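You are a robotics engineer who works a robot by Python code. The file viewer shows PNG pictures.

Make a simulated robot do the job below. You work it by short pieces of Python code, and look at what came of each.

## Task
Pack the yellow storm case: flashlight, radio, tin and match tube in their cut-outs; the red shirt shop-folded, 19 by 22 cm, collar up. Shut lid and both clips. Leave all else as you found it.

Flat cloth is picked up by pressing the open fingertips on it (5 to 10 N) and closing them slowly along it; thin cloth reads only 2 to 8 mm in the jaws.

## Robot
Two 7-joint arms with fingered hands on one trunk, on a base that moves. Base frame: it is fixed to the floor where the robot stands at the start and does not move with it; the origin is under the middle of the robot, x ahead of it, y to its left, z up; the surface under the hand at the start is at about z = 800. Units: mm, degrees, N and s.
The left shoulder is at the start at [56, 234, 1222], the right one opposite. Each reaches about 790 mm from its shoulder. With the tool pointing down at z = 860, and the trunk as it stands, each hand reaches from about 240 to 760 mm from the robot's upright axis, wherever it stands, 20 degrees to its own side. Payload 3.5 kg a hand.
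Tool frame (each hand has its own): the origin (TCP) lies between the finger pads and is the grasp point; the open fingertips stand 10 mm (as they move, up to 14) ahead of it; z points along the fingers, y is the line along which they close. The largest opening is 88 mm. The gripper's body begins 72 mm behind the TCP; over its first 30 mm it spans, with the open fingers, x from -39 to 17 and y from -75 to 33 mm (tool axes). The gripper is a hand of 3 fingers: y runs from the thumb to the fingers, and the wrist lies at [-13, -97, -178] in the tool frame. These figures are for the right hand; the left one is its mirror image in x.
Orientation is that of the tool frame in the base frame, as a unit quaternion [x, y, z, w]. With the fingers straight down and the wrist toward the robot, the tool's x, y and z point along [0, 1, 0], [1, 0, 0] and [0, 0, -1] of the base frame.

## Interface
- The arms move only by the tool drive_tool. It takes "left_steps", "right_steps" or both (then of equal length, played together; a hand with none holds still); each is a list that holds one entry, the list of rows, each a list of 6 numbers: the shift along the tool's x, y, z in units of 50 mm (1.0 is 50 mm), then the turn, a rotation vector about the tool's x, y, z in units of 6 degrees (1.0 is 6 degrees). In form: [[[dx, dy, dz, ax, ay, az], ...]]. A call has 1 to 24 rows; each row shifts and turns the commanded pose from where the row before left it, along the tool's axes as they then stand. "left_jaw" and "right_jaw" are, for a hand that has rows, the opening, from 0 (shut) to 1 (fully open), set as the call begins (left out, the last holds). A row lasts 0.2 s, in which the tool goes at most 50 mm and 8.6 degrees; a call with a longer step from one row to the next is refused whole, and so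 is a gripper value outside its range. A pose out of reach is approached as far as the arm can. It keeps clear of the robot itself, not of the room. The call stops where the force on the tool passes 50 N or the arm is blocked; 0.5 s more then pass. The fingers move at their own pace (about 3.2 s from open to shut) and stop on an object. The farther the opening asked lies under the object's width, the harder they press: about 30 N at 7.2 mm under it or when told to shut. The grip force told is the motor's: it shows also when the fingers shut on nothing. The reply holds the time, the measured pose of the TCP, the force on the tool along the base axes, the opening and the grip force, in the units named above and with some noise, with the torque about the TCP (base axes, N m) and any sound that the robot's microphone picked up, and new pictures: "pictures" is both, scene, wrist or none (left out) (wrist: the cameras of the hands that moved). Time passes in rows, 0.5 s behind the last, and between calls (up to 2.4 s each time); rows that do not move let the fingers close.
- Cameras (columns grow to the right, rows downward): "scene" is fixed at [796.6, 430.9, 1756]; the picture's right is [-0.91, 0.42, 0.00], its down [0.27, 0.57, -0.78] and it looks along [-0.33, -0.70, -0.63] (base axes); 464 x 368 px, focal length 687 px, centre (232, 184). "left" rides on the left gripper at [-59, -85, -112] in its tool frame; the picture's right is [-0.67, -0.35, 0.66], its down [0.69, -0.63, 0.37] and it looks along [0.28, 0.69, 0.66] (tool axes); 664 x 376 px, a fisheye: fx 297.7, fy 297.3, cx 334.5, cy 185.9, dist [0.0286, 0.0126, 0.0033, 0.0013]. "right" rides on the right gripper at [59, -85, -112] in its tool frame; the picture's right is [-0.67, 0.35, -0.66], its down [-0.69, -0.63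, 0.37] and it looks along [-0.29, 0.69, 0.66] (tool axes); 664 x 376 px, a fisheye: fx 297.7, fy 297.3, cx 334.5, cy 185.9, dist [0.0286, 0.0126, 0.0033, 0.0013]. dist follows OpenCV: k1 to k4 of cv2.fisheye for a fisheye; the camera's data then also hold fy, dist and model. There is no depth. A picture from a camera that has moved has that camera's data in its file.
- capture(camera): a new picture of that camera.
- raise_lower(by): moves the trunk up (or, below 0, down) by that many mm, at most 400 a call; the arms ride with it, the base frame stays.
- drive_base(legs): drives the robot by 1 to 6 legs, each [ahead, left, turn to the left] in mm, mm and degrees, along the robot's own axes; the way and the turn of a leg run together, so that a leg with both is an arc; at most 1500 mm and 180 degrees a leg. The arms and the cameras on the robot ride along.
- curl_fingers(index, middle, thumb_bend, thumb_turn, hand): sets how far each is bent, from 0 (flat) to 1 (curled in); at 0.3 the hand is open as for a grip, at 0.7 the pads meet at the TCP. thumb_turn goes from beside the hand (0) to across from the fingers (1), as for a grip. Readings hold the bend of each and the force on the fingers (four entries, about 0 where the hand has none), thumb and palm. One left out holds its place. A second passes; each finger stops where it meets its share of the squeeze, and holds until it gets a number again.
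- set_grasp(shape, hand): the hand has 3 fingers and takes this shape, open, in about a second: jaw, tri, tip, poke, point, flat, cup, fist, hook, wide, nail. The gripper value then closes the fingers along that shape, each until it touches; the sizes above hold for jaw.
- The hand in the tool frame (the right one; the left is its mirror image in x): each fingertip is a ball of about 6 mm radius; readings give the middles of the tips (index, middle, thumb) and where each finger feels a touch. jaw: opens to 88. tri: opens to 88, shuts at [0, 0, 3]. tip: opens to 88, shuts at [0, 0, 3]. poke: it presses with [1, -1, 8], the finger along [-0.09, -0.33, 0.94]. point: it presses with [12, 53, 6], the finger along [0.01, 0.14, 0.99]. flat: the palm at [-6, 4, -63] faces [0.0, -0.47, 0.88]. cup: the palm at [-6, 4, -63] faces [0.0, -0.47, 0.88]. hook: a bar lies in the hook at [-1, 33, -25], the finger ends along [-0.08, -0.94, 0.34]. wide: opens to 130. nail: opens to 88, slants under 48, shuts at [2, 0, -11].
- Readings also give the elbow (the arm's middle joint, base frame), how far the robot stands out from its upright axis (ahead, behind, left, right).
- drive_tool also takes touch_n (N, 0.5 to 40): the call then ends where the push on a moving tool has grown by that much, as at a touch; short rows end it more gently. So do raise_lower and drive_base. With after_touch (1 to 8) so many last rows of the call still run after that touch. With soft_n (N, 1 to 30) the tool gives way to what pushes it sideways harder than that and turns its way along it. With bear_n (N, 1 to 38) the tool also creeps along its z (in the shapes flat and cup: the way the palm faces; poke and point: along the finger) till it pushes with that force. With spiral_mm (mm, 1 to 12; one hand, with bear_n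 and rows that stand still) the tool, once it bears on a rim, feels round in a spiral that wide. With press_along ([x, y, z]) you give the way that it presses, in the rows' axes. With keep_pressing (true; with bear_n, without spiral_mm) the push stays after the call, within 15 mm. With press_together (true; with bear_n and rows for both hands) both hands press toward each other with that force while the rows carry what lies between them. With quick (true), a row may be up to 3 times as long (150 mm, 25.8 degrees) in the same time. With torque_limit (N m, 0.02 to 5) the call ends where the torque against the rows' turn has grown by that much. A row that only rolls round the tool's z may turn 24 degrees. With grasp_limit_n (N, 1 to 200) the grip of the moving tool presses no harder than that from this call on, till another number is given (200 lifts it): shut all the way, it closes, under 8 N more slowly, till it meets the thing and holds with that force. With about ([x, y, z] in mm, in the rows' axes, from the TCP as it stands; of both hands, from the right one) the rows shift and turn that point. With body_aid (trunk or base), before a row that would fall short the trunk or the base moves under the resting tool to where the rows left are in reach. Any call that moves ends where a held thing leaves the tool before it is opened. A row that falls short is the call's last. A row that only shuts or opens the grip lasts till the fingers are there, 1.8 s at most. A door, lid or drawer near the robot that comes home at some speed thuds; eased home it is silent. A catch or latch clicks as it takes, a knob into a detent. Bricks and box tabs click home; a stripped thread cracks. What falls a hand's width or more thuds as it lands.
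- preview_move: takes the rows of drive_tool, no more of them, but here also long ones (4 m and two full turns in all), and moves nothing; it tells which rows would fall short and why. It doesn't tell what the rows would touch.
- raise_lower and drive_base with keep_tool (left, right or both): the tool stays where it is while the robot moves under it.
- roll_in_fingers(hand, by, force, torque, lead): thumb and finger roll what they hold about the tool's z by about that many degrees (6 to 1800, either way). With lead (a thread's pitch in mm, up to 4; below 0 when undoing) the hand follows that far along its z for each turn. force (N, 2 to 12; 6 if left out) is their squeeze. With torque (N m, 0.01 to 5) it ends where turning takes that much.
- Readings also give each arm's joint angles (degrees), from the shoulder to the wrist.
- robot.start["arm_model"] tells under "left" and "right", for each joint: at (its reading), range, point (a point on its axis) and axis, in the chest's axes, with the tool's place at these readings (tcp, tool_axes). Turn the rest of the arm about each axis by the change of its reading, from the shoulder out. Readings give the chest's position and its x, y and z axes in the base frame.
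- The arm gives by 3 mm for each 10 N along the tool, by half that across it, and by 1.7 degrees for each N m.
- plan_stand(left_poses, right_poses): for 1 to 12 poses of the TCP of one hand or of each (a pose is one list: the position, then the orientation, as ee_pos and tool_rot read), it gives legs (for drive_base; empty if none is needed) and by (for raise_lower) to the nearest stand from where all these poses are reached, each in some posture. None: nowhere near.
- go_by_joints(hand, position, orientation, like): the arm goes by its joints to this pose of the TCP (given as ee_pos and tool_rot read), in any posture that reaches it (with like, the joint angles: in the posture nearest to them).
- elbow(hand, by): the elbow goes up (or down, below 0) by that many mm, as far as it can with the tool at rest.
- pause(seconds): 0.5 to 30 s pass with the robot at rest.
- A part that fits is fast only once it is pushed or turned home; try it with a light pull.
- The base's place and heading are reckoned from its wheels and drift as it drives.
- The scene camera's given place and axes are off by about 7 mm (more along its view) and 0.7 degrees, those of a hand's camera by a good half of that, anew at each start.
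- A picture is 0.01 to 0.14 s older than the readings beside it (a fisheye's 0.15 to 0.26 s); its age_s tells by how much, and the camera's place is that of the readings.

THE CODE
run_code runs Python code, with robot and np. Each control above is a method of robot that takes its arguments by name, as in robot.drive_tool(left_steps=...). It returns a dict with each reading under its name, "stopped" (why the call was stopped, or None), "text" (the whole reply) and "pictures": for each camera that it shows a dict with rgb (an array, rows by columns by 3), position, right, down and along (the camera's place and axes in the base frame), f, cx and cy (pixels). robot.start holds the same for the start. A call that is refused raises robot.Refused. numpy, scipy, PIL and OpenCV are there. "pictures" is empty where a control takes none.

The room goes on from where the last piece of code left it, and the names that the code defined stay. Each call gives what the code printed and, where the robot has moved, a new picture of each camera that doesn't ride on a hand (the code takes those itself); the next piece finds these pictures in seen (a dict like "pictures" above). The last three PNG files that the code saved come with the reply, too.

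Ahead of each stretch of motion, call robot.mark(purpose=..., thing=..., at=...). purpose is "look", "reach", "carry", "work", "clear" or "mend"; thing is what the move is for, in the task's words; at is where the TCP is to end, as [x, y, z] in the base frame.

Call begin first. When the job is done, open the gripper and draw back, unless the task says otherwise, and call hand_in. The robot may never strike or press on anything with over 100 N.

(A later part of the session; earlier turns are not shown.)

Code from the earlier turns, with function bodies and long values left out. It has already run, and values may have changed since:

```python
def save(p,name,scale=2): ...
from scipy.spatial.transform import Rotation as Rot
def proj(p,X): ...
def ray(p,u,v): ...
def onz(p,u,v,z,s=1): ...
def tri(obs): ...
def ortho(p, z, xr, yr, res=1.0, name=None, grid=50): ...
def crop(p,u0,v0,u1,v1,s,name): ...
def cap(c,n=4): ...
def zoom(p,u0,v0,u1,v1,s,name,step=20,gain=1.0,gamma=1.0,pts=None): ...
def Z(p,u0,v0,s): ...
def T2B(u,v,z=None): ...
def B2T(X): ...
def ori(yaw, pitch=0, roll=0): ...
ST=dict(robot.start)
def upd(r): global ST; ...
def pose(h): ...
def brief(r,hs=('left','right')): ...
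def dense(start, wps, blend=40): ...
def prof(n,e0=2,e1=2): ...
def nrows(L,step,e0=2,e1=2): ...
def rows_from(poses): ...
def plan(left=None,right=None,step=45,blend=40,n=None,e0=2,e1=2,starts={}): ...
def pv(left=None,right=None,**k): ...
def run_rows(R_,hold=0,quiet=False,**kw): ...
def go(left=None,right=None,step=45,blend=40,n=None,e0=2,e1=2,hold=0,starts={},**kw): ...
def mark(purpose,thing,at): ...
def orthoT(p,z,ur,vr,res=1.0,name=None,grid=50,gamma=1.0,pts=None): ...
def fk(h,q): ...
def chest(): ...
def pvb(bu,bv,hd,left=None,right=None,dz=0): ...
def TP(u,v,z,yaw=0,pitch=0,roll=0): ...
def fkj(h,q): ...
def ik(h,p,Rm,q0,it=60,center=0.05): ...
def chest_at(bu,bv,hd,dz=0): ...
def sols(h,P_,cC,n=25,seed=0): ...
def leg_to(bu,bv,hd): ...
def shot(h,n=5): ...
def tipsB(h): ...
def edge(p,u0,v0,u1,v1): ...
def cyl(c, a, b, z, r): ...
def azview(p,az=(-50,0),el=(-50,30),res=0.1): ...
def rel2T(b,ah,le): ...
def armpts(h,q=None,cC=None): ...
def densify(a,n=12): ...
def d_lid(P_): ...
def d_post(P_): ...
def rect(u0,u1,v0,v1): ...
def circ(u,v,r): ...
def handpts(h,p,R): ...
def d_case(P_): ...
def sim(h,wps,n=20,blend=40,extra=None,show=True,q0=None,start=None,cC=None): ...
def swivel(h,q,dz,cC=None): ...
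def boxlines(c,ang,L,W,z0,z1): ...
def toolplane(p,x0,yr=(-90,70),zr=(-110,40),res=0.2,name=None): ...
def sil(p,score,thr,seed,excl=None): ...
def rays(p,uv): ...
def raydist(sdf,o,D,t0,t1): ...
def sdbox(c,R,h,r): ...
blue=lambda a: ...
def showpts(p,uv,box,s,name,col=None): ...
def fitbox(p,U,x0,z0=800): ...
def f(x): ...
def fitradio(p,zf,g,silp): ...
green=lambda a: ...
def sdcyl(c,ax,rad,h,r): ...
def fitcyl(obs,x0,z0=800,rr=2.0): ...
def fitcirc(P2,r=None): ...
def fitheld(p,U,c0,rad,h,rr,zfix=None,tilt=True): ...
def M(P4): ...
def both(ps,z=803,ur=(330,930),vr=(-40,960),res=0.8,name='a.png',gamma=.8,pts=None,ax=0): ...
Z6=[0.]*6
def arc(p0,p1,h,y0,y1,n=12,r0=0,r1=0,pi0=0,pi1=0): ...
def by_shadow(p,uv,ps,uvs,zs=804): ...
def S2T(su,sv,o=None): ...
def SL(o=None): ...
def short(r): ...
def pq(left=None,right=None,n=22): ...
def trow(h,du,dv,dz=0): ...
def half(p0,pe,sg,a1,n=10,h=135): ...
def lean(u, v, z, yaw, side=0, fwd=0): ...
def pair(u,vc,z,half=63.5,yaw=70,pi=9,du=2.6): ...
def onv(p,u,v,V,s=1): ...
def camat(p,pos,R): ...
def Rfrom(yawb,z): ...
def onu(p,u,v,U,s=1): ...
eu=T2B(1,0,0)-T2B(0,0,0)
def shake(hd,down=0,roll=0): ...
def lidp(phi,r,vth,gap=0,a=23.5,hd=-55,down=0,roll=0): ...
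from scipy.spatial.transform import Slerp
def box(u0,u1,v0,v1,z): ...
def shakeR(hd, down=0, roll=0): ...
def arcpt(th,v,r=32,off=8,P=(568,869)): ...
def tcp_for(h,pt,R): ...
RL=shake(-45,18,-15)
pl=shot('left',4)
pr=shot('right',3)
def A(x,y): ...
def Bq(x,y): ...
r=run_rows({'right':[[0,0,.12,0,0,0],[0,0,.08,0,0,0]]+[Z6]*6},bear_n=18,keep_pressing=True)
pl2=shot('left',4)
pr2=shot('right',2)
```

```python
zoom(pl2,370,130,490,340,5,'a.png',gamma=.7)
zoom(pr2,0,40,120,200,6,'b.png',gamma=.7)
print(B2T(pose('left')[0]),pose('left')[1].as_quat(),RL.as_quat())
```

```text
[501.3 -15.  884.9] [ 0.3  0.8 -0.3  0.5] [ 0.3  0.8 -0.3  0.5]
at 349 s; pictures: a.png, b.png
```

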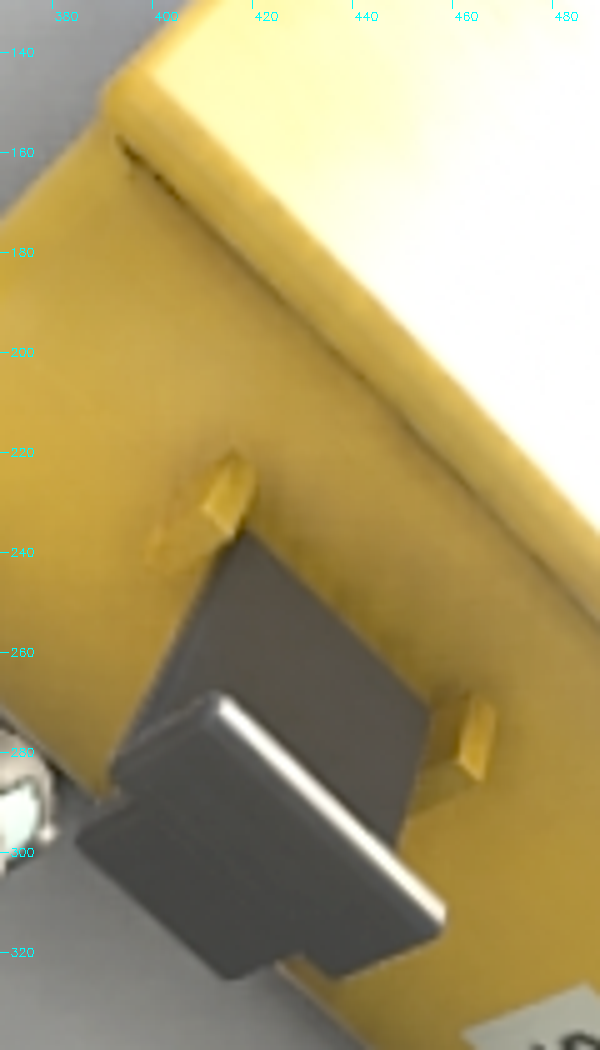

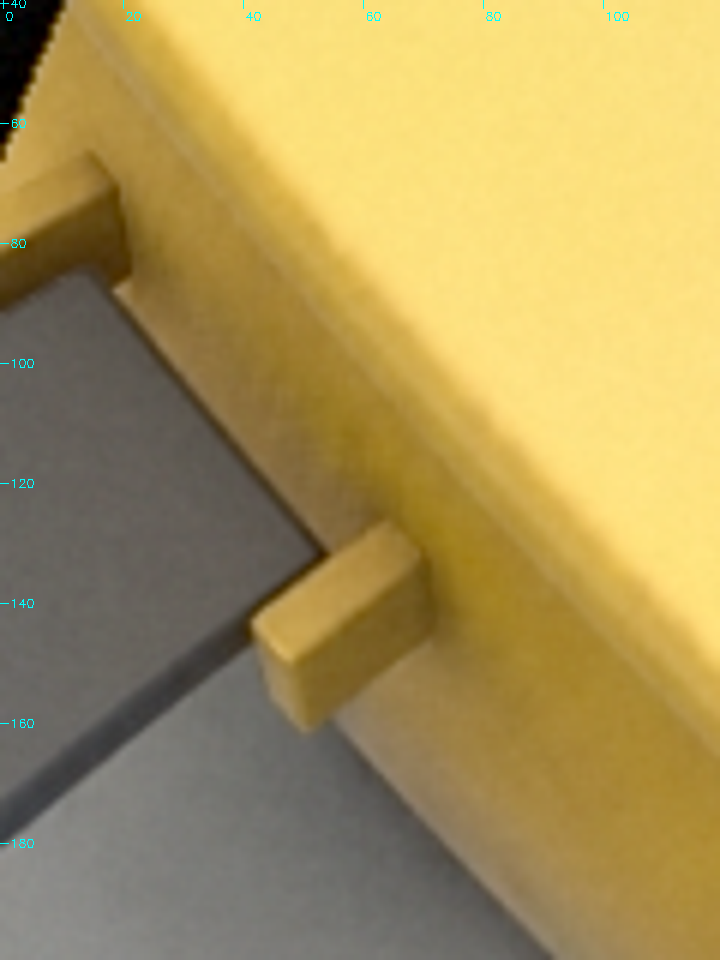

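```python
def Bq(x,y): return (0+(x+.5)/6-.5,40+(y+.5)/6-.5)
for nm,a,b in (('plate rear left',(246,528),(90,266)),('plate rear right',(431,709),(322,551)),('lug R front top right',(480,779),(290,660)),('lug R wall top right',(495,711),(422,554)),('lug L wall top right',(257,470),(115,180))):
    X,e=tri([(pl2,*A(*a)),(pr2,*Bq(*b))]);print(nm,B2T(X),e)
PV=(565.5,872);vL=-75
app=[tcp_for('left',q,RL) for q in ((511,-28,850),(522,-55,838),(535,vL,842))]
arc=[tcp_for('left',q,RL) for q in [(535,vL,860)]+[arcpt(th,vL,30,9,PV) for th in (20,40,55,70,80)]]
print([B2T(w[0]).round(0) for w in app+arc])
print(pq(left=app+arc))
_=sim('left',app+arc,n=8,blend=15)
```

```text
plate rear left [567.  -56.2 873.6] [0.7, 0.7]
plate rear right [566.9 -95.7 874.1] [1.1, 1.1]
lug R front top right [ 557.5 -104.5  878.1] [1.2, 1.2]
lug R wall top right [ 572.  -104.2  878.6] [1.3, 1.3]
lug L wall top right [572.6 -52.1 878. ] [0.5, 0.5]
[array([504., -30., 847.]), array([515., -57., 835.]), array([528., -77., 839.]), array([528., -77., 857.]), array([527., -77., 871.]), array([529., -77., 881.]), array([534., -77., 889.]), array([539., -77., 894.]), array([544., -77., 897.])]
every row is in reach
[501. -15. 885.] [ 25.  50. -80. 132. 111.  96. -26.] e0 elb [ 292.  315. 1006.] arm-lid 529 post 1174 | hand-lid 355 case 37
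[502. -22. 866.] [ 24.  48. -79. 128. 110.  93. -25.] e0 elb [285. 306. 993.] arm-lid 526 post 1168 | hand-lid 356 case 33
[505. -31. 849.] [ 22.  45. -79. 124. 110.  91. -24.] e0 elb [279. 294. 981.] arm-lid 524 post 1159 | hand-lid 356 case 29
[511. -46. 840.] [ 21.  41. -77. 120. 110.  90. -24.] e0 elb [278. 279. 968.] arm-lid 518 post 1145 | hand-lid 352 case 23
[519. -63. 837.] [ 21.  37. -75. 117. 111.  89. -26.] e0 elb [279. 262. 957.] arm-lid 510 post 1127 | hand-lid 345 case 15
[527. -76. 844.] [ 21.  34. -73. 117. 112.  89. -29.] e0 elb [281. 250. 951.] arm-lid 501 post 1112 | hand-lid 335 case 7
[527. -77. 863.] [ 20.  34. -71. 120. 113.  90. -34.] e0 elb [278. 251. 950.] arm-lid 501 post 1112 | hand-lid 332 case 7
[530. -77. 883.] [ 20.  34. -68. 124. 114.  92. -38.] e0 elb [277. 251. 950.] arm-lid 499 post 1109 | hand-lid 326 case 4
[544. -77. 897.] [ 21.  34. -66. 125. 117.  92. -41.] e0 elb [285. 249. 952.] arm-lid 486 post 1099 | hand-lid 311 case 0
at 349 s; pictures: scene
```

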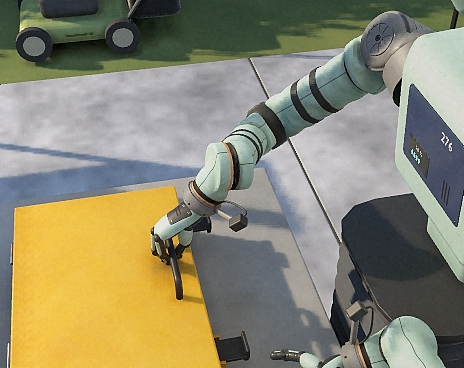

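```python
mark('reach','left clip',app[-1][0])
r=go(left=app,n=8,blend=15,e0=1,e1=2,left_jaw=0.0,grasp_limit_n=30)
print(r['left_fingertips'],r['right_wrist_force'])
if not r['stopped']:
    mark('work','left clip (swing it shut)',arc[-1][0])
    r=go(left=arc,n=14,blend=6,e0=0,e1=1,touch_n=10)
    print(r['left_fingertips'],r['left_touch'],r['right_wrist_force'])
pl3=shot('left',3);pr3=shot('right',2)
save(pl3,'l0.png');zoom(pr3,0,20,200,220,4,'b.png',gamma=.7)
```

```text
t 352.0 stopped: None
  left pos [ 502.7 -183.2  837.9] T [529.5 -76.5 837.9] yaw 38.2 z [0.525, -0.792, -0.311] F [-1.3, 0.7, -1.3] w 0.0 gf 2.8 ff [0.1, 0.0, 0.1, 0.0, 0.0, 0.1]
   left joints allow a turn about the tool's z of: [360.0, -60.0]
[[-5.0, 1.1, 3.6], [8.6, 2.4, 3.6], [0.8, -4.8, 3.1]] [-4.9, -0.4, 17.2]
t 355.2 stopped: None
  left pos [ 516.9 -185.8  896.3] T [544.  -76.2 896.3] yaw 38.2 z [0.523, -0.795, -0.308] F [-2.1, -0.3, -3.7] w 0.0 gf 3.1 ff [2.0, 0.0, 0.0, 0.0, 0.1, 0.1]
   left joints allow a turn about the tool's z of: [360.0, -100.0]
[[-5.2, 0.8, 2.9], [8.6, 2.4, 3.6], [1.3, -5.2, 2.0]] [[-11.7, 6.2, -7.8], None, None] [-4.7, -0.4, 17.2]
at 355 s; pictures: scene, l0.png, b.png
```

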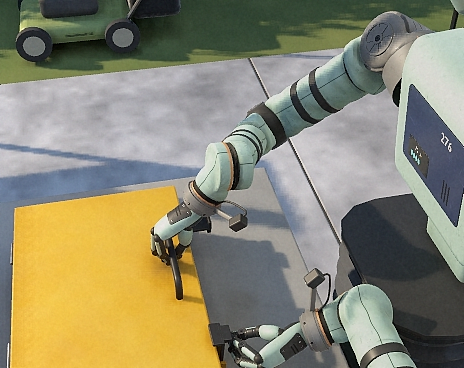

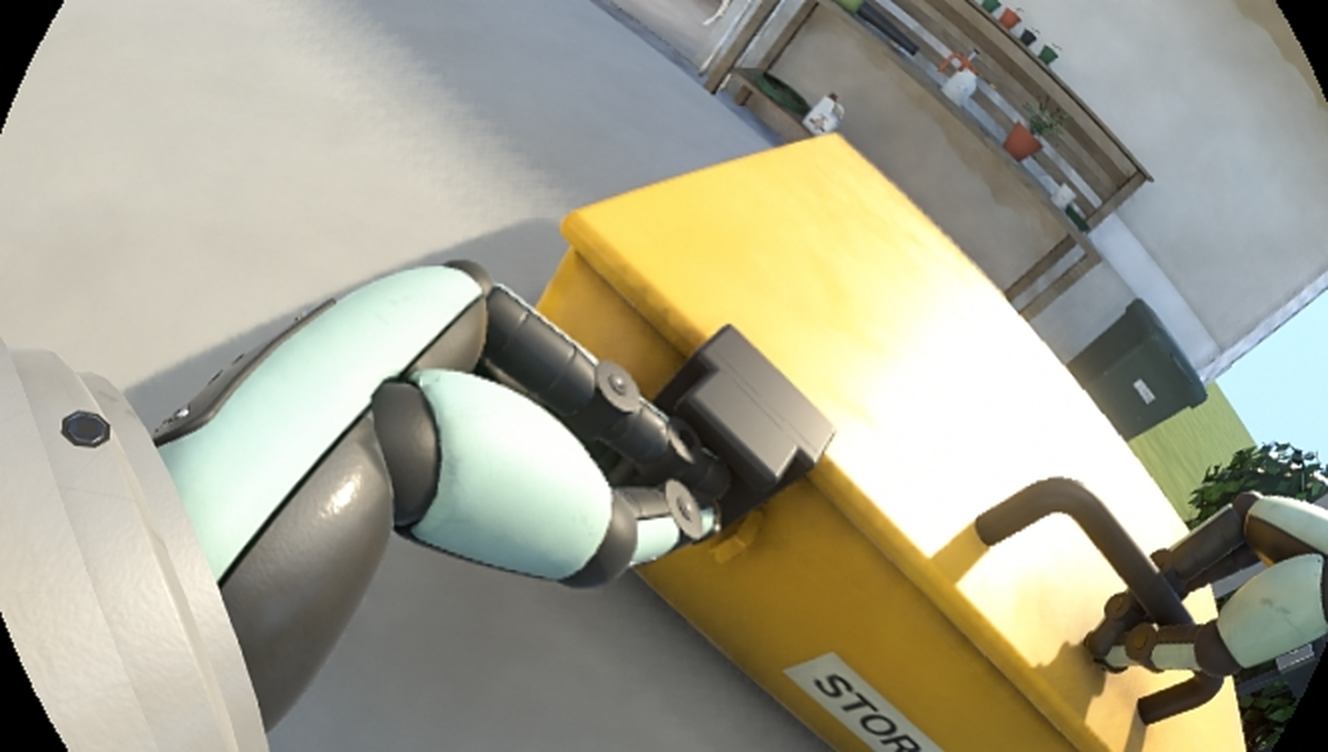

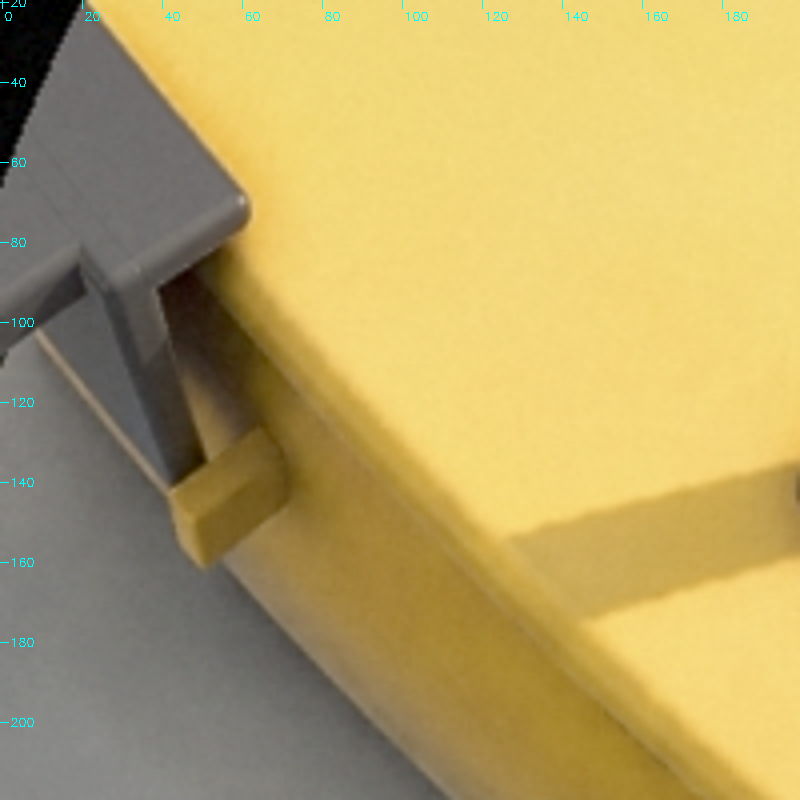

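```python
p=B2T(pose('left')[0])
mark('work','left clip (press it home)',T2B(p[0]+12,p[1],p[2]-1))
r=run_rows({'left':[trow('left',3,0,-.3)]*5},touch_n=14)
print(r['left_fingertips'],r['left_touch'],r['right_wrist_force'])
pl4=shot('left',3);pr4=shot('right',2)
save(pl4,'l0.png');zoom(pr4,0,20,200,220,4,'b.png',gamma=.7)
```

```text
t 356.7 stopped: None
  left pos [ 528.3 -186.7  895.2] T [555.3 -74.7 895.2] yaw 38.2 z [0.524, -0.795, -0.306] F [-10.5, 4.8, -4.7] w 0.0 gf 2.8 ff [12.4, 1.4, 0.0, 0.0, 0.0, 0.0]
   left joints allow a turn about the tool's z of: [360.0, -100.0] | heard: click
[[-4.2, -2.7, 2.0], [8.8, 0.6, 1.8], [3.0, -7.0, 1.9]] [[-6.2, -2.5, 5.3], [7.1, 18.4, -1.3], None] [-1.6, -1.6, 17.7]
at 357 s; pictures: scene, l0.png, b.png
```

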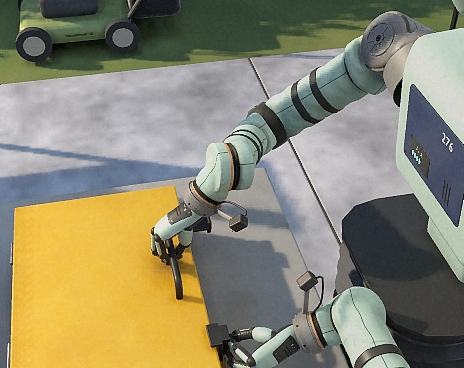

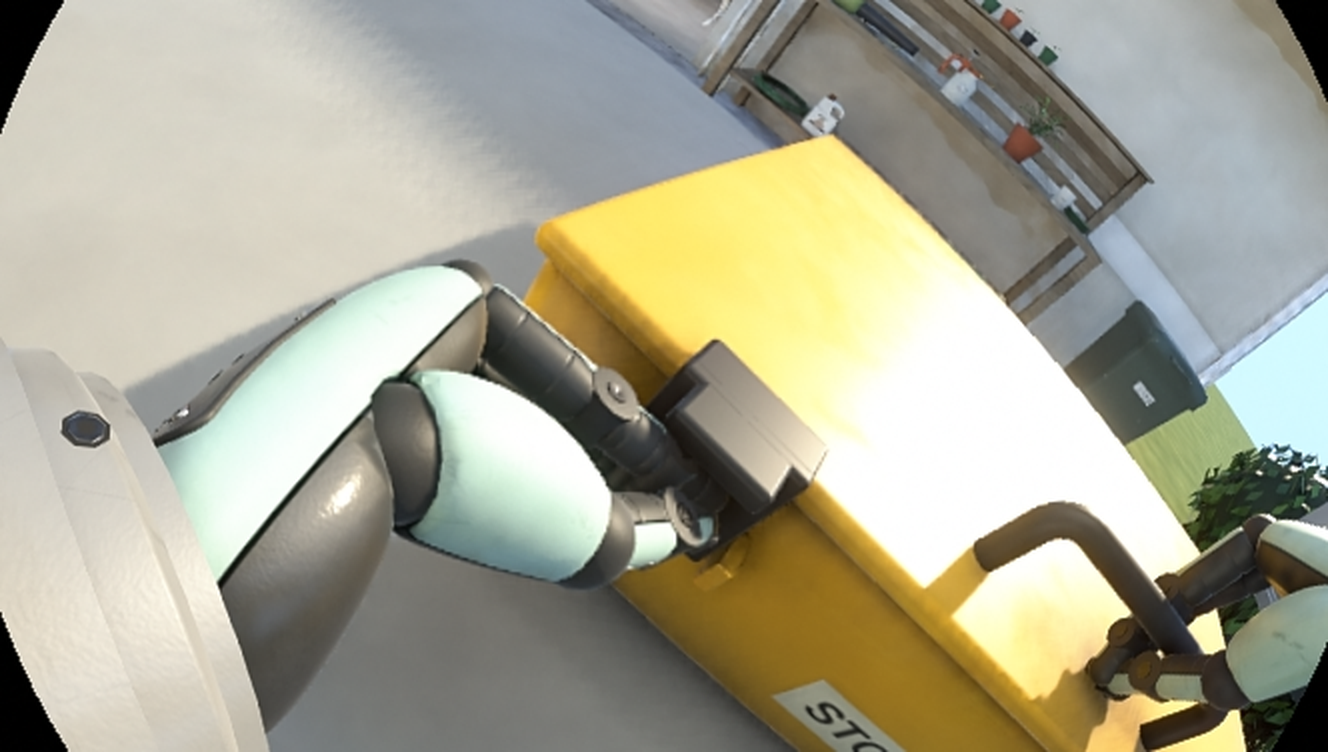

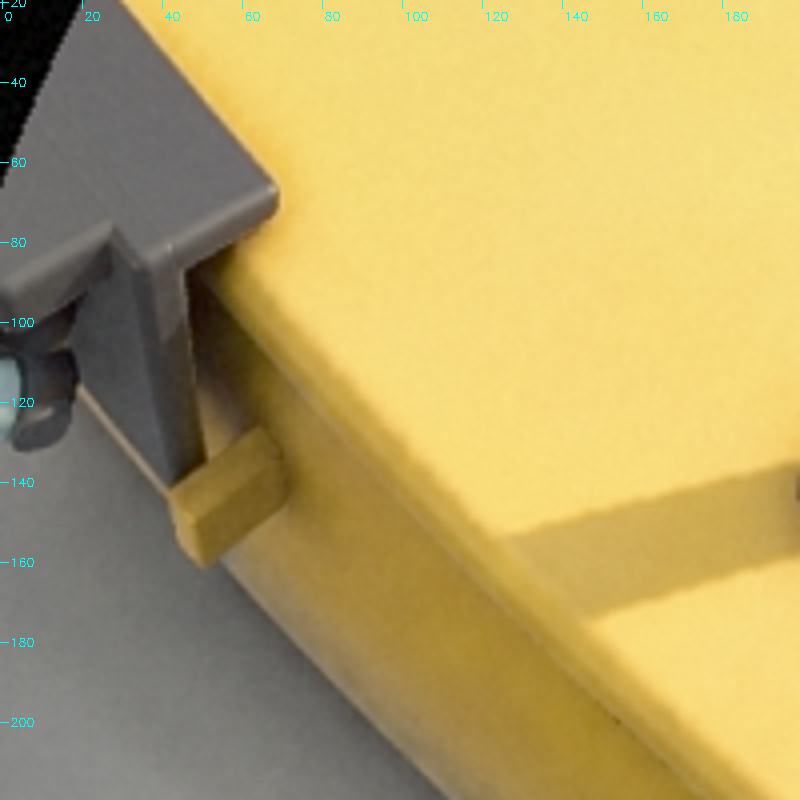

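```python
def B4(x,y): return ((x+.5)/4-.5,20+(y+.5)/4-.5)
for nm,a,b in (('lip front right',(828,450),(274,186)),('plate top outer right',(808,483),(148,258))):
    X,e=tri([(pl4,*a,2),(pr4,*B4(*b))]);print(nm,B2T(X),e)
print(ST['left_joint angles'],ST['right_joint angles'])
RRc=shakeR(45,18,-15);vR=-375
pR,RR=pose('right')
wr=[(T2B(609,-238,975),RR),(T2B(560,-340,985),Slerp([0,1],Rot.concatenate([RR,RRc]))(.45)),(T2B(503,-435,890),RRc)]
print(np.degrees((RR.inv()*RRc).magnitude()))
_=sim('right',wr,n=16,blend=30)
print(pq(right=wr))
for dn,ro in ((60,-15),(75,-15),(85,0)):
    Rp=shake(-45,dn,ro)
    wl=[(T2B(525,-70,897),RL),(T2B(540,-70,985),shake(-45,35,-15)),(T2B(660,-200,1000),Rp),(T2B(675,-260,930),Rp)]
    print(dn,ro,pq(left=wl));_=sim('left',wl,n=6,blend=30)
```

```text
lip front right [577.4 -95.9 917.3] [0.8, 0.8]
plate top outer right [562.  -95.7 916.8] [0.6, 0.6]
[33.6, 38.6, -76.2, 123.8, 118.7, 99.3, -32.5] [39.0, 31.2, -40.5, 117.2, 56.5, -117.6, 97.0]
90.77938116593607
[ 608. -238.  919.] [  39.   32.  -41.  117.   56. -117.   96.] e0 elb [ 379. -487. 1000.] arm-lid 376 post 855 | hand-lid 228 case 13
[ 609. -238.  955.] [  42.   31.  -37.  119.   64. -125.  100.] e0 elb [ 393. -483. 1011.] arm-lid 385 post 847 | hand-lid 235 case 49
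[ 605. -246.  975.] [  43.   33.  -35.  122.   69. -127.  104.] e0 elb [ 394. -493. 1018.] arm-lid 395 post 843 | hand-lid 243 case 69
[ 598. -261.  977.] [  39.   37.  -33.  126.   67. -123.  107.] e0 elb [ 377. -513. 1015.] arm-lid 406 post 846 | hand-lid 251 case 72
[ 590. -277.  979.] [  34.   40.  -29.  130.   65. -118.  108.] e0 elb [ 355. -533. 1012.] arm-lid 417 post 843 | hand-lid 259 case 73
[ 583. -292.  980.] [  29.   42.  -26.  133.   63. -113.  109.] e0 elb [ 331. -550. 1007.] arm-lid 428 post 841 | hand-lid 267 case 74
[ 575. -308.  982.] [  24.   44.  -21.  136.   60. -107.  110.] e0 elb [ 304. -563. 1003.] arm-lid 439 post 840 | hand-lid 275 case 75
[ 568. -324.  983.] [  18.   46.  -17.  138.   58. -102.  110.] e0 elb [ 275. -574.  998.] arm-lid 450 post 841 | hand-lid 284 case 76
[ 560. -339.  982.] [ 11.  46. -12. 140.  55. -95. 110.] e0 elb [ 244. -579.  992.] arm-lid 461 post 843 | hand-lid 292 case 73
[ 553. -351.  974.] [  4.  44.  -8. 140.  50. -88. 108.] e0 elb [ 208. -575.  982.] arm-lid 469 post 846 | hand-lid 298 case 63
[ 546. -363.  962.] [ -3.  41.  -5. 140.  46. -80. 105.] e0 elb [ 171. -565.  971.] arm-lid 477 post 851 | hand-lid 303 case 49
[ 539. -375.  950.] [-10.  37.  -2. 139.  42. -71. 103.] e0 elb [ 137. -552.  964.] arm-lid 484 post 857 | hand-lid 310 case 35
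[ 532. -387.  938.] [-15.  33.   0. 138.  40. -63. 100.] e0 elb [ 107. -536.  959.] arm-lid 491 post 863 | hand-lid 317 case 21
[ 525. -399.  926.] [-19.  30.   2. 136.  39. -55.  97.] e0 elb [  81. -519.  956.] arm-lid 499 post 870 | hand-lid 325 case 12
[ 517. -411.  914.] [-23.  27.   4. 133.  39. -48.  94.] e0 elb [  60. -503.  956.] arm-lid 508 post 877 | hand-lid 334 case 15
[ 510. -423.  902.] [-26.  24.   5. 131.  40. -40.  92.] e0 elb [  43. -489.  957.] arm-lid 518 post 884 | hand-lid 343 case 29
[ 503. -435.  890.] [-29.  22.   6. 128.  41. -33.  90.] e0 elb [  30. -478.  959.] arm-lid 528 post 892 | hand-lid 354 case 45
every row is in reach
60 -15 left hand would fall short: row 16, 17, 18, 19, 20, 21, 22 (row 16: the arm would meet the other arm; short by 11.0 mm and 1.0 degrees; the last pose 
[555. -75. 895.] [ 32.  38. -75. 123. 119.  98. -33.] e0 elb [333. 257. 982.] arm-lid 475 post 1093 | hand-lid 301 case 0
[530. -70. 929.] [ 32.  38. -71. 134. 119. 112. -52.] e0 elb [333. 257. 981.] arm-lid 501 post 1108 | hand-lid 326 case 12
[546. -77. 981.] [ 43.  33. -63. 137. 123. 139. -79.] e0 elb [ 390.  226. 1008.] arm-lid 494 post 1079 | hand-lid 319 case 57
[ 588. -122.  991.] [ 55.  24. -59. 122. 129. 149. -91.] e0 elb [ 437.  165. 1036.] arm-lid 450 post 1002 | hand-lid 281 case 69
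[ 633. -171.  997.] [ 64.  13. -56. 101. 136. 148. -99.] e0 elb [ 461.   99. 1064.] arm-lid 399 post 919 | hand-lid 240 case 77
[ 664. -217.  980.] [  66.    0.  -51.   80.  137.  139. -101.] e0 elb [ 452.   32. 1066.] arm-lid 358 post 853 | hand-lid 206 case 62
[ 675. -260.  930.] [ 62. -13. -44.  61. 134. 120. -94.] e0 elb [ 416.  -24. 1048.] arm-lid 335 post 816 | hand-lid 186 case 12
75 -15 left hand would fall short: row 16, 17, 18, 19, 20, 21, 22 (row 16: the arm would meet the other arm; short by 14.0 mm and 3.0 degrees; the last pose 
[555. -75. 895.] [ 32.  38. -75. 123. 119.  98. -33.] e0 elb [333. 257. 982.] arm-lid 475 post 1093 | hand-lid 301 case 0
[532. -70. 937.] [ 33.  37. -70. 135. 120. 116. -56.] e0 elb [340. 255. 985.] arm-lid 501 post 1106 | hand-lid 325 case 15
[552. -83. 986.] [ 48.  32. -63. 135. 125. 145. -83.] e0 elb [ 411.  215. 1025.] arm-lid 487 post 1065 | hand-lid 314 case 63
[ 591. -125.  991.] [ 62.  24. -61. 118. 133. 155. -95.] e0 elb [ 458.  155. 1066.] arm-lid 441 post 986 | hand-lid 280 case 71
[ 630. -167.  996.] [  72.   14.  -60.   95.  143.  156. -105.] e0 elb [ 480.   88. 1104.] arm-lid 390 post 902 | hand-lid 244 case 80
[ 662. -211.  986.] [  78.   -0.  -55.   67.  145.  148. -112.] e0 elb [ 469.   10. 1118.] arm-lid 343 post 826 | hand-lid 211 case 74
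[ 675. -260.  930.] [  76.  -19.  -39.   38.  140.  122. -103.] e0 elb [ 420.  -68. 1105.] arm-lid 316 post 784 | hand-lid 187 case 18
85 0 left hand would fall short: row 18, 19, 20, 21, 22 (row 18: the arm would meet the other arm; short by 15.0 mm and 3.0 degrees; the last pose is in re
[555. -75. 895.] [ 32.  38. -75. 123. 119.  98. -33.] e0 elb [333. 257. 982.] arm-lid 475 post 1093 | hand-lid 301 case 0
[534. -70. 948.] [ 35.  37. -69. 136. 121. 120. -60.] e0 elb [351. 251. 990.] arm-lid 500 post 1102 | hand-lid 324 case 24
[558. -90. 987.] [ 52.  32. -63. 133. 129. 146. -86.] e0 elb [ 424.  208. 1038.] arm-lid 479 post 1052 | hand-lid 308 case 66
[ 593. -127.  992.] [ 64.  25. -62. 117. 140. 151. -99.] e0 elb [ 464.  155. 1077.] arm-lid 435 post 980 | hand-lid 274 case 75
[ 628. -165.  996.] [  74.   16.  -62.   96.  149.  151. -111.] e0 elb [ 484.   94. 1114.] arm-lid 389 post 903 | hand-lid 240 case 85
[ 660. -205.  992.] [  81.    2.  -59.   68.  154.  145. -124.] e0 elb [ 477.   18. 1135.] arm-lid 343 post 827 | hand-lid 207 case 85
[ 675. -260.  930.] [  79.  -19.  -43.   34.  147.  118. -116.] e0 elb [ 423.  -73. 1119.] arm-lid 312 post 777 | hand-lid 177 case 23
at 357 s; pictures: scene
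```

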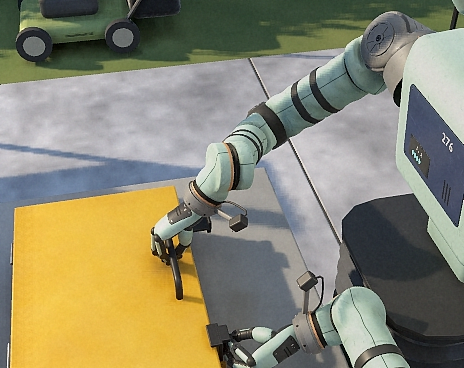

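```python
def d_handle(P_):
    # bar u=610,z=945, v -170..-284, plus posts
    v=np.clip(P_[:,1],-284,-170);d=np.sqrt((P_[:,0]-610)**2+(P_[:,1]-v)**2+(P_[:,2]-945)**2)-5.5
    for vp in (-170,-284):
        z=np.clip(P_[:,2],911,945);d=np.minimum(d,np.sqrt((P_[:,0]-610)**2+(P_[:,1]-vp)**2+(P_[:,2]-z)**2)-5.5)
    return d
SH=np.array([[5,2,3],[-9,2,3],[0,-5,3],[5,22,-22],[-9,22,-22],[0,-22,-22],[8,28,-60],[-14,28,-60],[0,-32,-45],[0,-35,-70],[17,-75,-85],[-39,-75,-85],[-39,33,-85],[17,33,-85],[59,-85,-112],[-13,-97,-178]],float)
def shpts(h,p,R):
    a=SH.copy()
    if h=='left': a[:,0]*=-1
    return np.array([B2T(x) for x in p+R.apply(a)])
Rp=shake(-50,55,-15)
tipL=np.array([8.6,2.4,3.6])
def lpress(u,v,z): return (T2B(u,v,z+6)-Rp.apply(tipL),Rp)
P_=shpts('left',*lpress(680,-215,911));print(np.c_[P_.round(0),d_handle(P_).round(0)])
RRc=shakeR(38,18,-15)
pR,RR=pose('right');tR=B2T(pR)
pre=[trow('right',0,0,dz) for dz in (6,3,2,2,3,9)]
st=(pR+[0,0,25],RR)
wr=[(T2B(609,-238,980),RR),(T2B(555,-345,985),Slerp([0,1],Rot.concatenate([RR,RRc]))(.5)),(T2B(497,-428,888),RRc)]
R1=pre+plan(right=wr,n=18,blend=30,e0=0,e1=2,starts={'right':st})['right']
wl=[(T2B(523,-72,896),RL),(T2B(535,-72,975),shake(-46,30,-15)),(T2B(640,-140,992),shake(-49,50,-15))]
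L1=plan(left=wl,n=24,blend=25,e0=1,e1=1)['left']
print(short(robot.preview_move(left_steps=[L1],right_steps=[R1])))
print(np.abs(np.array(R1)).max(0))
appR=[tcp_for('right',q,RRc) for q in ((508,-418,850),(521,-393,838),(535,vR,842))]
arcR=[tcp_for('right',q,RRc) for q in [(535,vR,860)]+[arcpt(th,vR,29,9,PV) for th in (20,40,55,70,80)]]
print(pq(right=wr+appR+arcR+[(arcR[-1][0]+12*eu,RRc)],n=24))
_=sim('right',wr+appR+arcR,n=12,blend=20)
```

```text
[[ 689. -221.  925.   76.]
 [ 679. -215.  917.   69.]
 [ 681. -224.  923.   69.]
 [ 692. -194.  943.   77.]
 [ 682. -188.  935.   67.]
 [ 662. -227.  946.   46.]
 [ 684. -174.  974.   74.]
 [ 668. -165.  962.   55.]
 [ 647. -224.  967.   38.]
 [ 636. -216.  988.   45.]
 [ 619. -248. 1015.   65.]
 [ 579. -223.  984.   44.]
 [ 644. -139.  968.   46.]
 [ 684. -163.  999.   86.]
 [ 632. -262. 1062.  114.]
 [ 550. -211. 1078.  141.]]
every row is in reach
[0.4 0.1 0.6 0.2 0.7 0.6]
every row is in reach
[ 608. -238.  919.] [  39.   32.  -41.  117.   56. -117.   96.] e0 elb [ 379. -487. 1000.] arm-lid 376 post 855 | hand-lid 228 case 13
[ 608. -241.  977.] [  44.   32.  -35.  121.   69. -130.  104.] e0 elb [ 399. -483. 1018.] arm-lid 392 post 843 | hand-lid 241 case 71
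[ 596. -264.  981.] [  37.   36.  -31.  128.   66. -124.  108.] e0 elb [ 371. -513. 1010.] arm-lid 411 post 848 | hand-lid 254 case 76
[ 583. -289.  982.] [  29.   40.  -25.  134.   61. -116.  111.] e0 elb [ 332. -539.  999.] arm-lid 430 post 846 | hand-lid 268 case 77
[ 571. -314.  984.] [  19.   42.  -19.  138.   55. -107.  112.] e0 elb [ 286. -557.  988.] arm-lid 450 post 848 | hand-lid 282 case 77
[ 558. -339.  985.] [  9.  42. -12. 142.  50. -98. 113.] e0 elb [ 235. -566.  978.] arm-lid 469 post 853 | hand-lid 297 case 76
[ 545. -360.  968.] [ -3.  38.  -7. 143.  40. -84. 111.] e0 elb [ 172. -555.  963.] arm-lid 484 post 863 | hand-lid 308 case 56
[ 531. -379.  945.] [-14.  32.  -3. 141.  31. -69. 109.] e0 elb [ 112. -530.  953.] arm-lid 498 post 876 | hand-lid 321 case 30
[ 518. -399.  922.] [-22.  26.  -1. 138.  26. -54. 106.] e0 elb [  64. -497.  951.] arm-lid 512 post 889 | hand-lid 336 case 22
[ 504. -418.  900.] [-28.  19.   1. 133.  23. -40. 104.] e0 elb [  32. -464.  953.] arm-lid 528 post 903 | hand-lid 354 case 38
[ 500. -419.  859.] [-30.  14.   0. 125.  20. -28. 100.] e0 elb [  24. -435.  948.] arm-lid 533 post 911 | hand-lid 365 case 45
[ 526. -375.  840.] [-25.   5.  -3. 120.  14. -29.  96.] e0 elb [  50. -388.  927.] arm-lid 507 post 905 | hand-lid 342 case 13
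[ 545. -373.  896.] [-21.   3.  -1. 129.  18. -44. 100.] e0 elb [  71. -382.  918.] arm-lid 490 post 889 | hand-lid 316 case 0
at 357 s; pictures: scene
```

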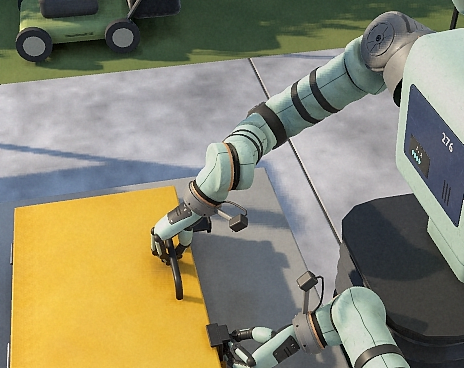

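```python
mark('reach','right clip (left hand goes to hold the lid)',wr[-1][0])
r=run_rows({'left':L1,'right':R1},right_jaw=0.33)
print(r['left_joint angles'],r['right_joint angles'],r['right_elbow'])
pl5=shot('left',3);pr5=shot('right',4)
save(pl5,'l0.png');save(pr5,'r0.png')
```

```text
t 362.7 stopped: None
  left pos [ 601.5 -270.9  991.4] T [ 644.2 -142.2  991.4] yaw 40.7 z [0.309, -0.558, -0.77] F [0.3, 0.5, -1.2] w 0.0 gf 2.9 ff [0.0, 0.0, 0.1, 0.0, 0.0, 0.1]
  right pos [ 399.6 -522.4  882.1] T [ 498.  -429.6  882.1] yaw -68.4 z [0.848, 0.425, -0.317] F [1.3, -1.0, -0.1] w 28.6 gf 0.2 ff [0.0, 0.0, 0.0, 0.0, 0.0, 0.1]
   left joints allow a turn about the tool's z of: [360.0, -160.0] | right joints allow a turn about the tool's z of: [70.0, -300.0]
[60.6, 22.2, -56.0, 109.5, 147.0, 133.8, -88.5] [-31.1, 19.7, 0.6, 130.7, 18.2, -32.6, 109.5] [-75.0, -460.0, 960.0]
at 363 s; pictures: scene, l0.png, r0.png
```

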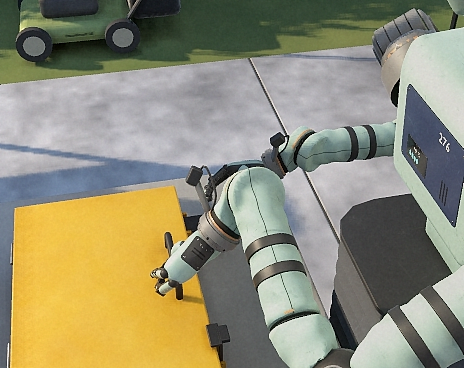

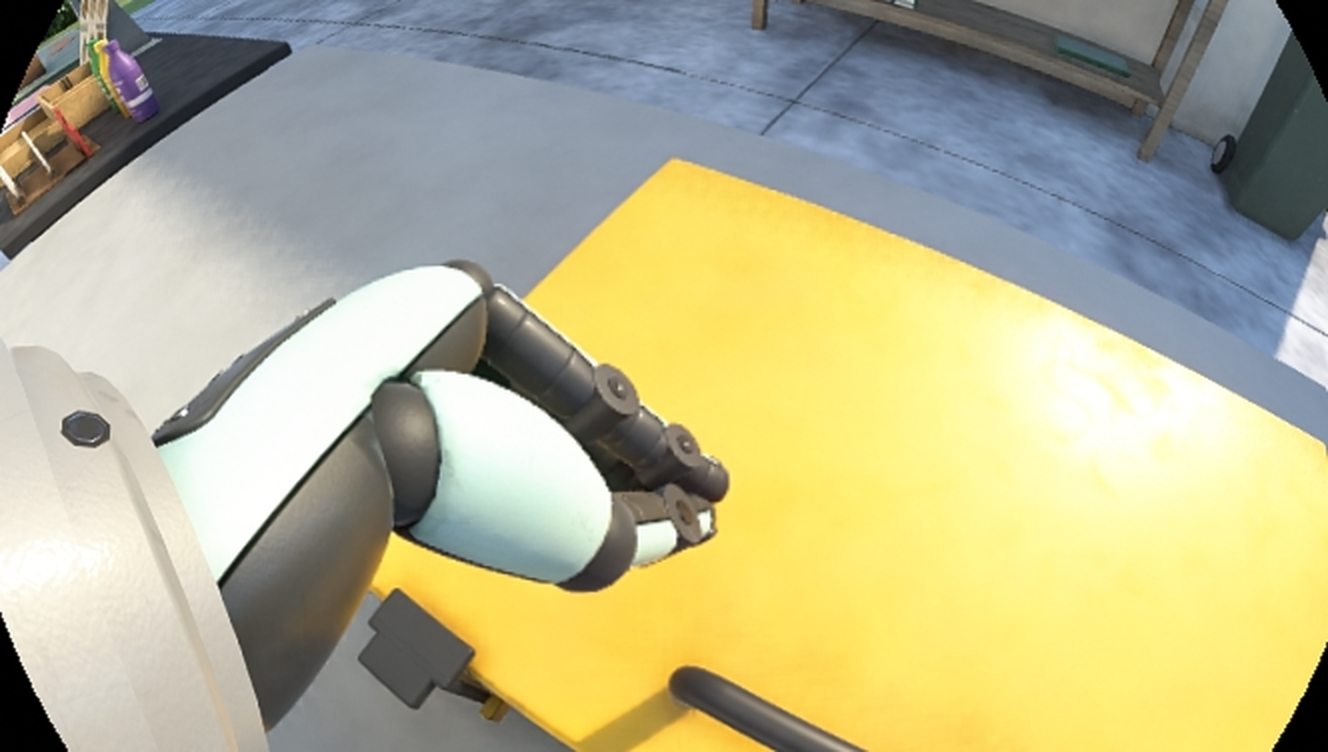

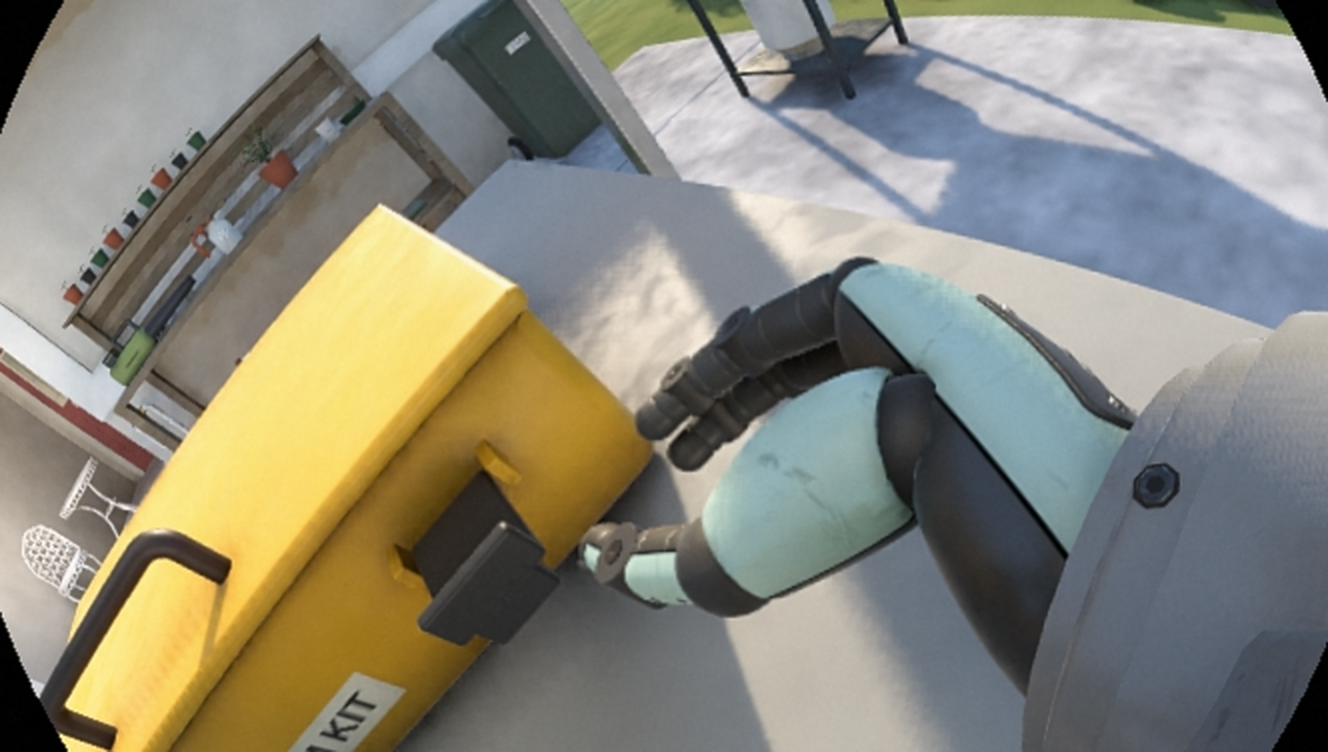

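```python
zoom(pr5,180,205,300,335,7,'a.png',gamma=.6)
for nm,a,z in (('plate rear R',(482,471),873.5),('plate rear L',(411,551),873.5),('lip top R',(503,523),887.5),('lip top L',(419,622),887.5)):
    print(nm,B2T(onz(pr5,*a,z,2)))
```

```text
plate rear R [ 571.6 -392.7  873.5]
plate rear L [ 572.1 -352.1  873.5]
lip top R [ 525.1 -393.1  887.5]
lip top L [ 523.9 -353.7  887.5]
at 363 s; pictures: a.png
```

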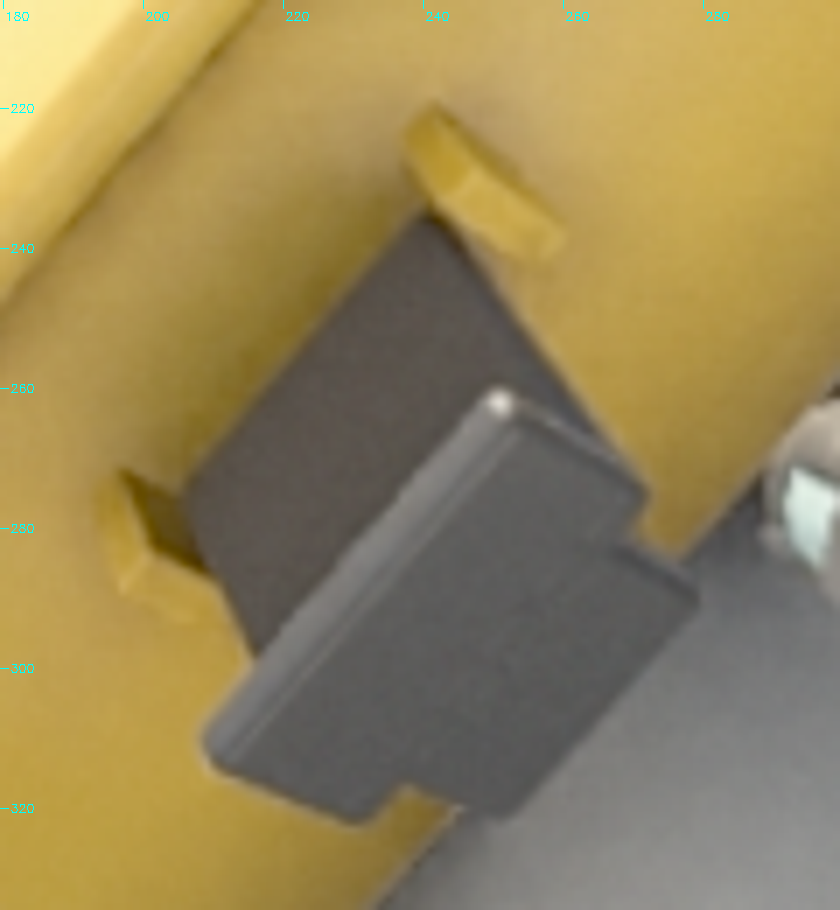

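```python
PVR=(569.5,872);vR=-373.5
appR=[tcp_for('right',q,RRc) for q in ((512,-418,850),(525,-392,838),(539,vR,842))]
arcR=[tcp_for('right',q,RRc) for q in [(539,vR,860)]+[arcpt(th,vR,29,9,PVR) for th in (20,40,55,70,80)]]
wl2=[lpress(672,-200,975),lpress(680,-215,917)]
t_=pq(left=wl2,right=appR,n=9);print(t_)
t2=pq(right=appR+arcR+[(arcR[-1][0]+14*eu,RRc)]);print(t2)
if 'every row' in t_ and 'every row' in t2:
    mark('reach','right clip (left hand onto the lid)',appR[-1][0])
    r=go(left=wl2,right=appR,n=9,blend=15,e0=1,e1=3,right_jaw=0.0,grasp_limit_n=30)
    if not r['stopped']:
        mark('work','lid (hold it down)',lpress(680,-215,909)[0])
        dn=list(pose('left')[1].inv().apply([0,0,-1.]))
        r=run_rows({'left':[Z6]*7},bear_n=16,keep_pressing=True,press_along=[float(x) for x in dn])
        print(r['left_mean force'],r['left_fingertips'],r['left_touch'])
    pr6=shot('right',3);pl6=shot('left',2);save(pr6,'r0.png');save(pl6,'l0.png')
```

```text
every row is in reach
every row is in reach
t 364.9 stopped: None
  left pos [ 624.  -354.7  931.2] T [ 683.3 -219.6  931.2] yaw 40.7 z [0.269, -0.503, -0.821] F [-0.3, 0.2, -1.1] w 0.0 gf 3.6 ff [0.1, 0.1, 0.0, 0.0, 0.0, 0.1]
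  right pos [ 445.1 -472.4  838.7] T [ 532.3 -371.4  838.7] yaw -68.7 z [0.855, 0.418, -0.308] F [-0.7, -1.8, -1.1] w 0.0 gf 3.3 ff [0.0, 0.0, 0.0, 0.0, 0.0, 0.0]
   left joints allow a turn about the tool's z of: [360.0, -140.0] | right joints allow a turn about the tool's z of: [80.0, -290.0]
t 366.4 stopped: None
  left pos [ 625.2 -353.3  922.5] T [ 684.2 -218.   922.5] yaw 40.6 z [0.275, -0.506, -0.818] F [3.2, 0.5, 15.1] w 0.0 gf 2.8 ff [0.1, 18.6, 0.0, 0.0, 0.0, 0.0]
   left joints allow a turn about the tool's z of: [360.0, -140.0]
[2.62, 0.43, 10.34] [[-5.9, 0.4, 2.9], [9.1, 0.4, 0.1], [1.6, -6.0, 1.7]] [None, [11.2, -1.1, 5.2], None]
at 366 s; pictures: scene, r0.png, l0.png
```

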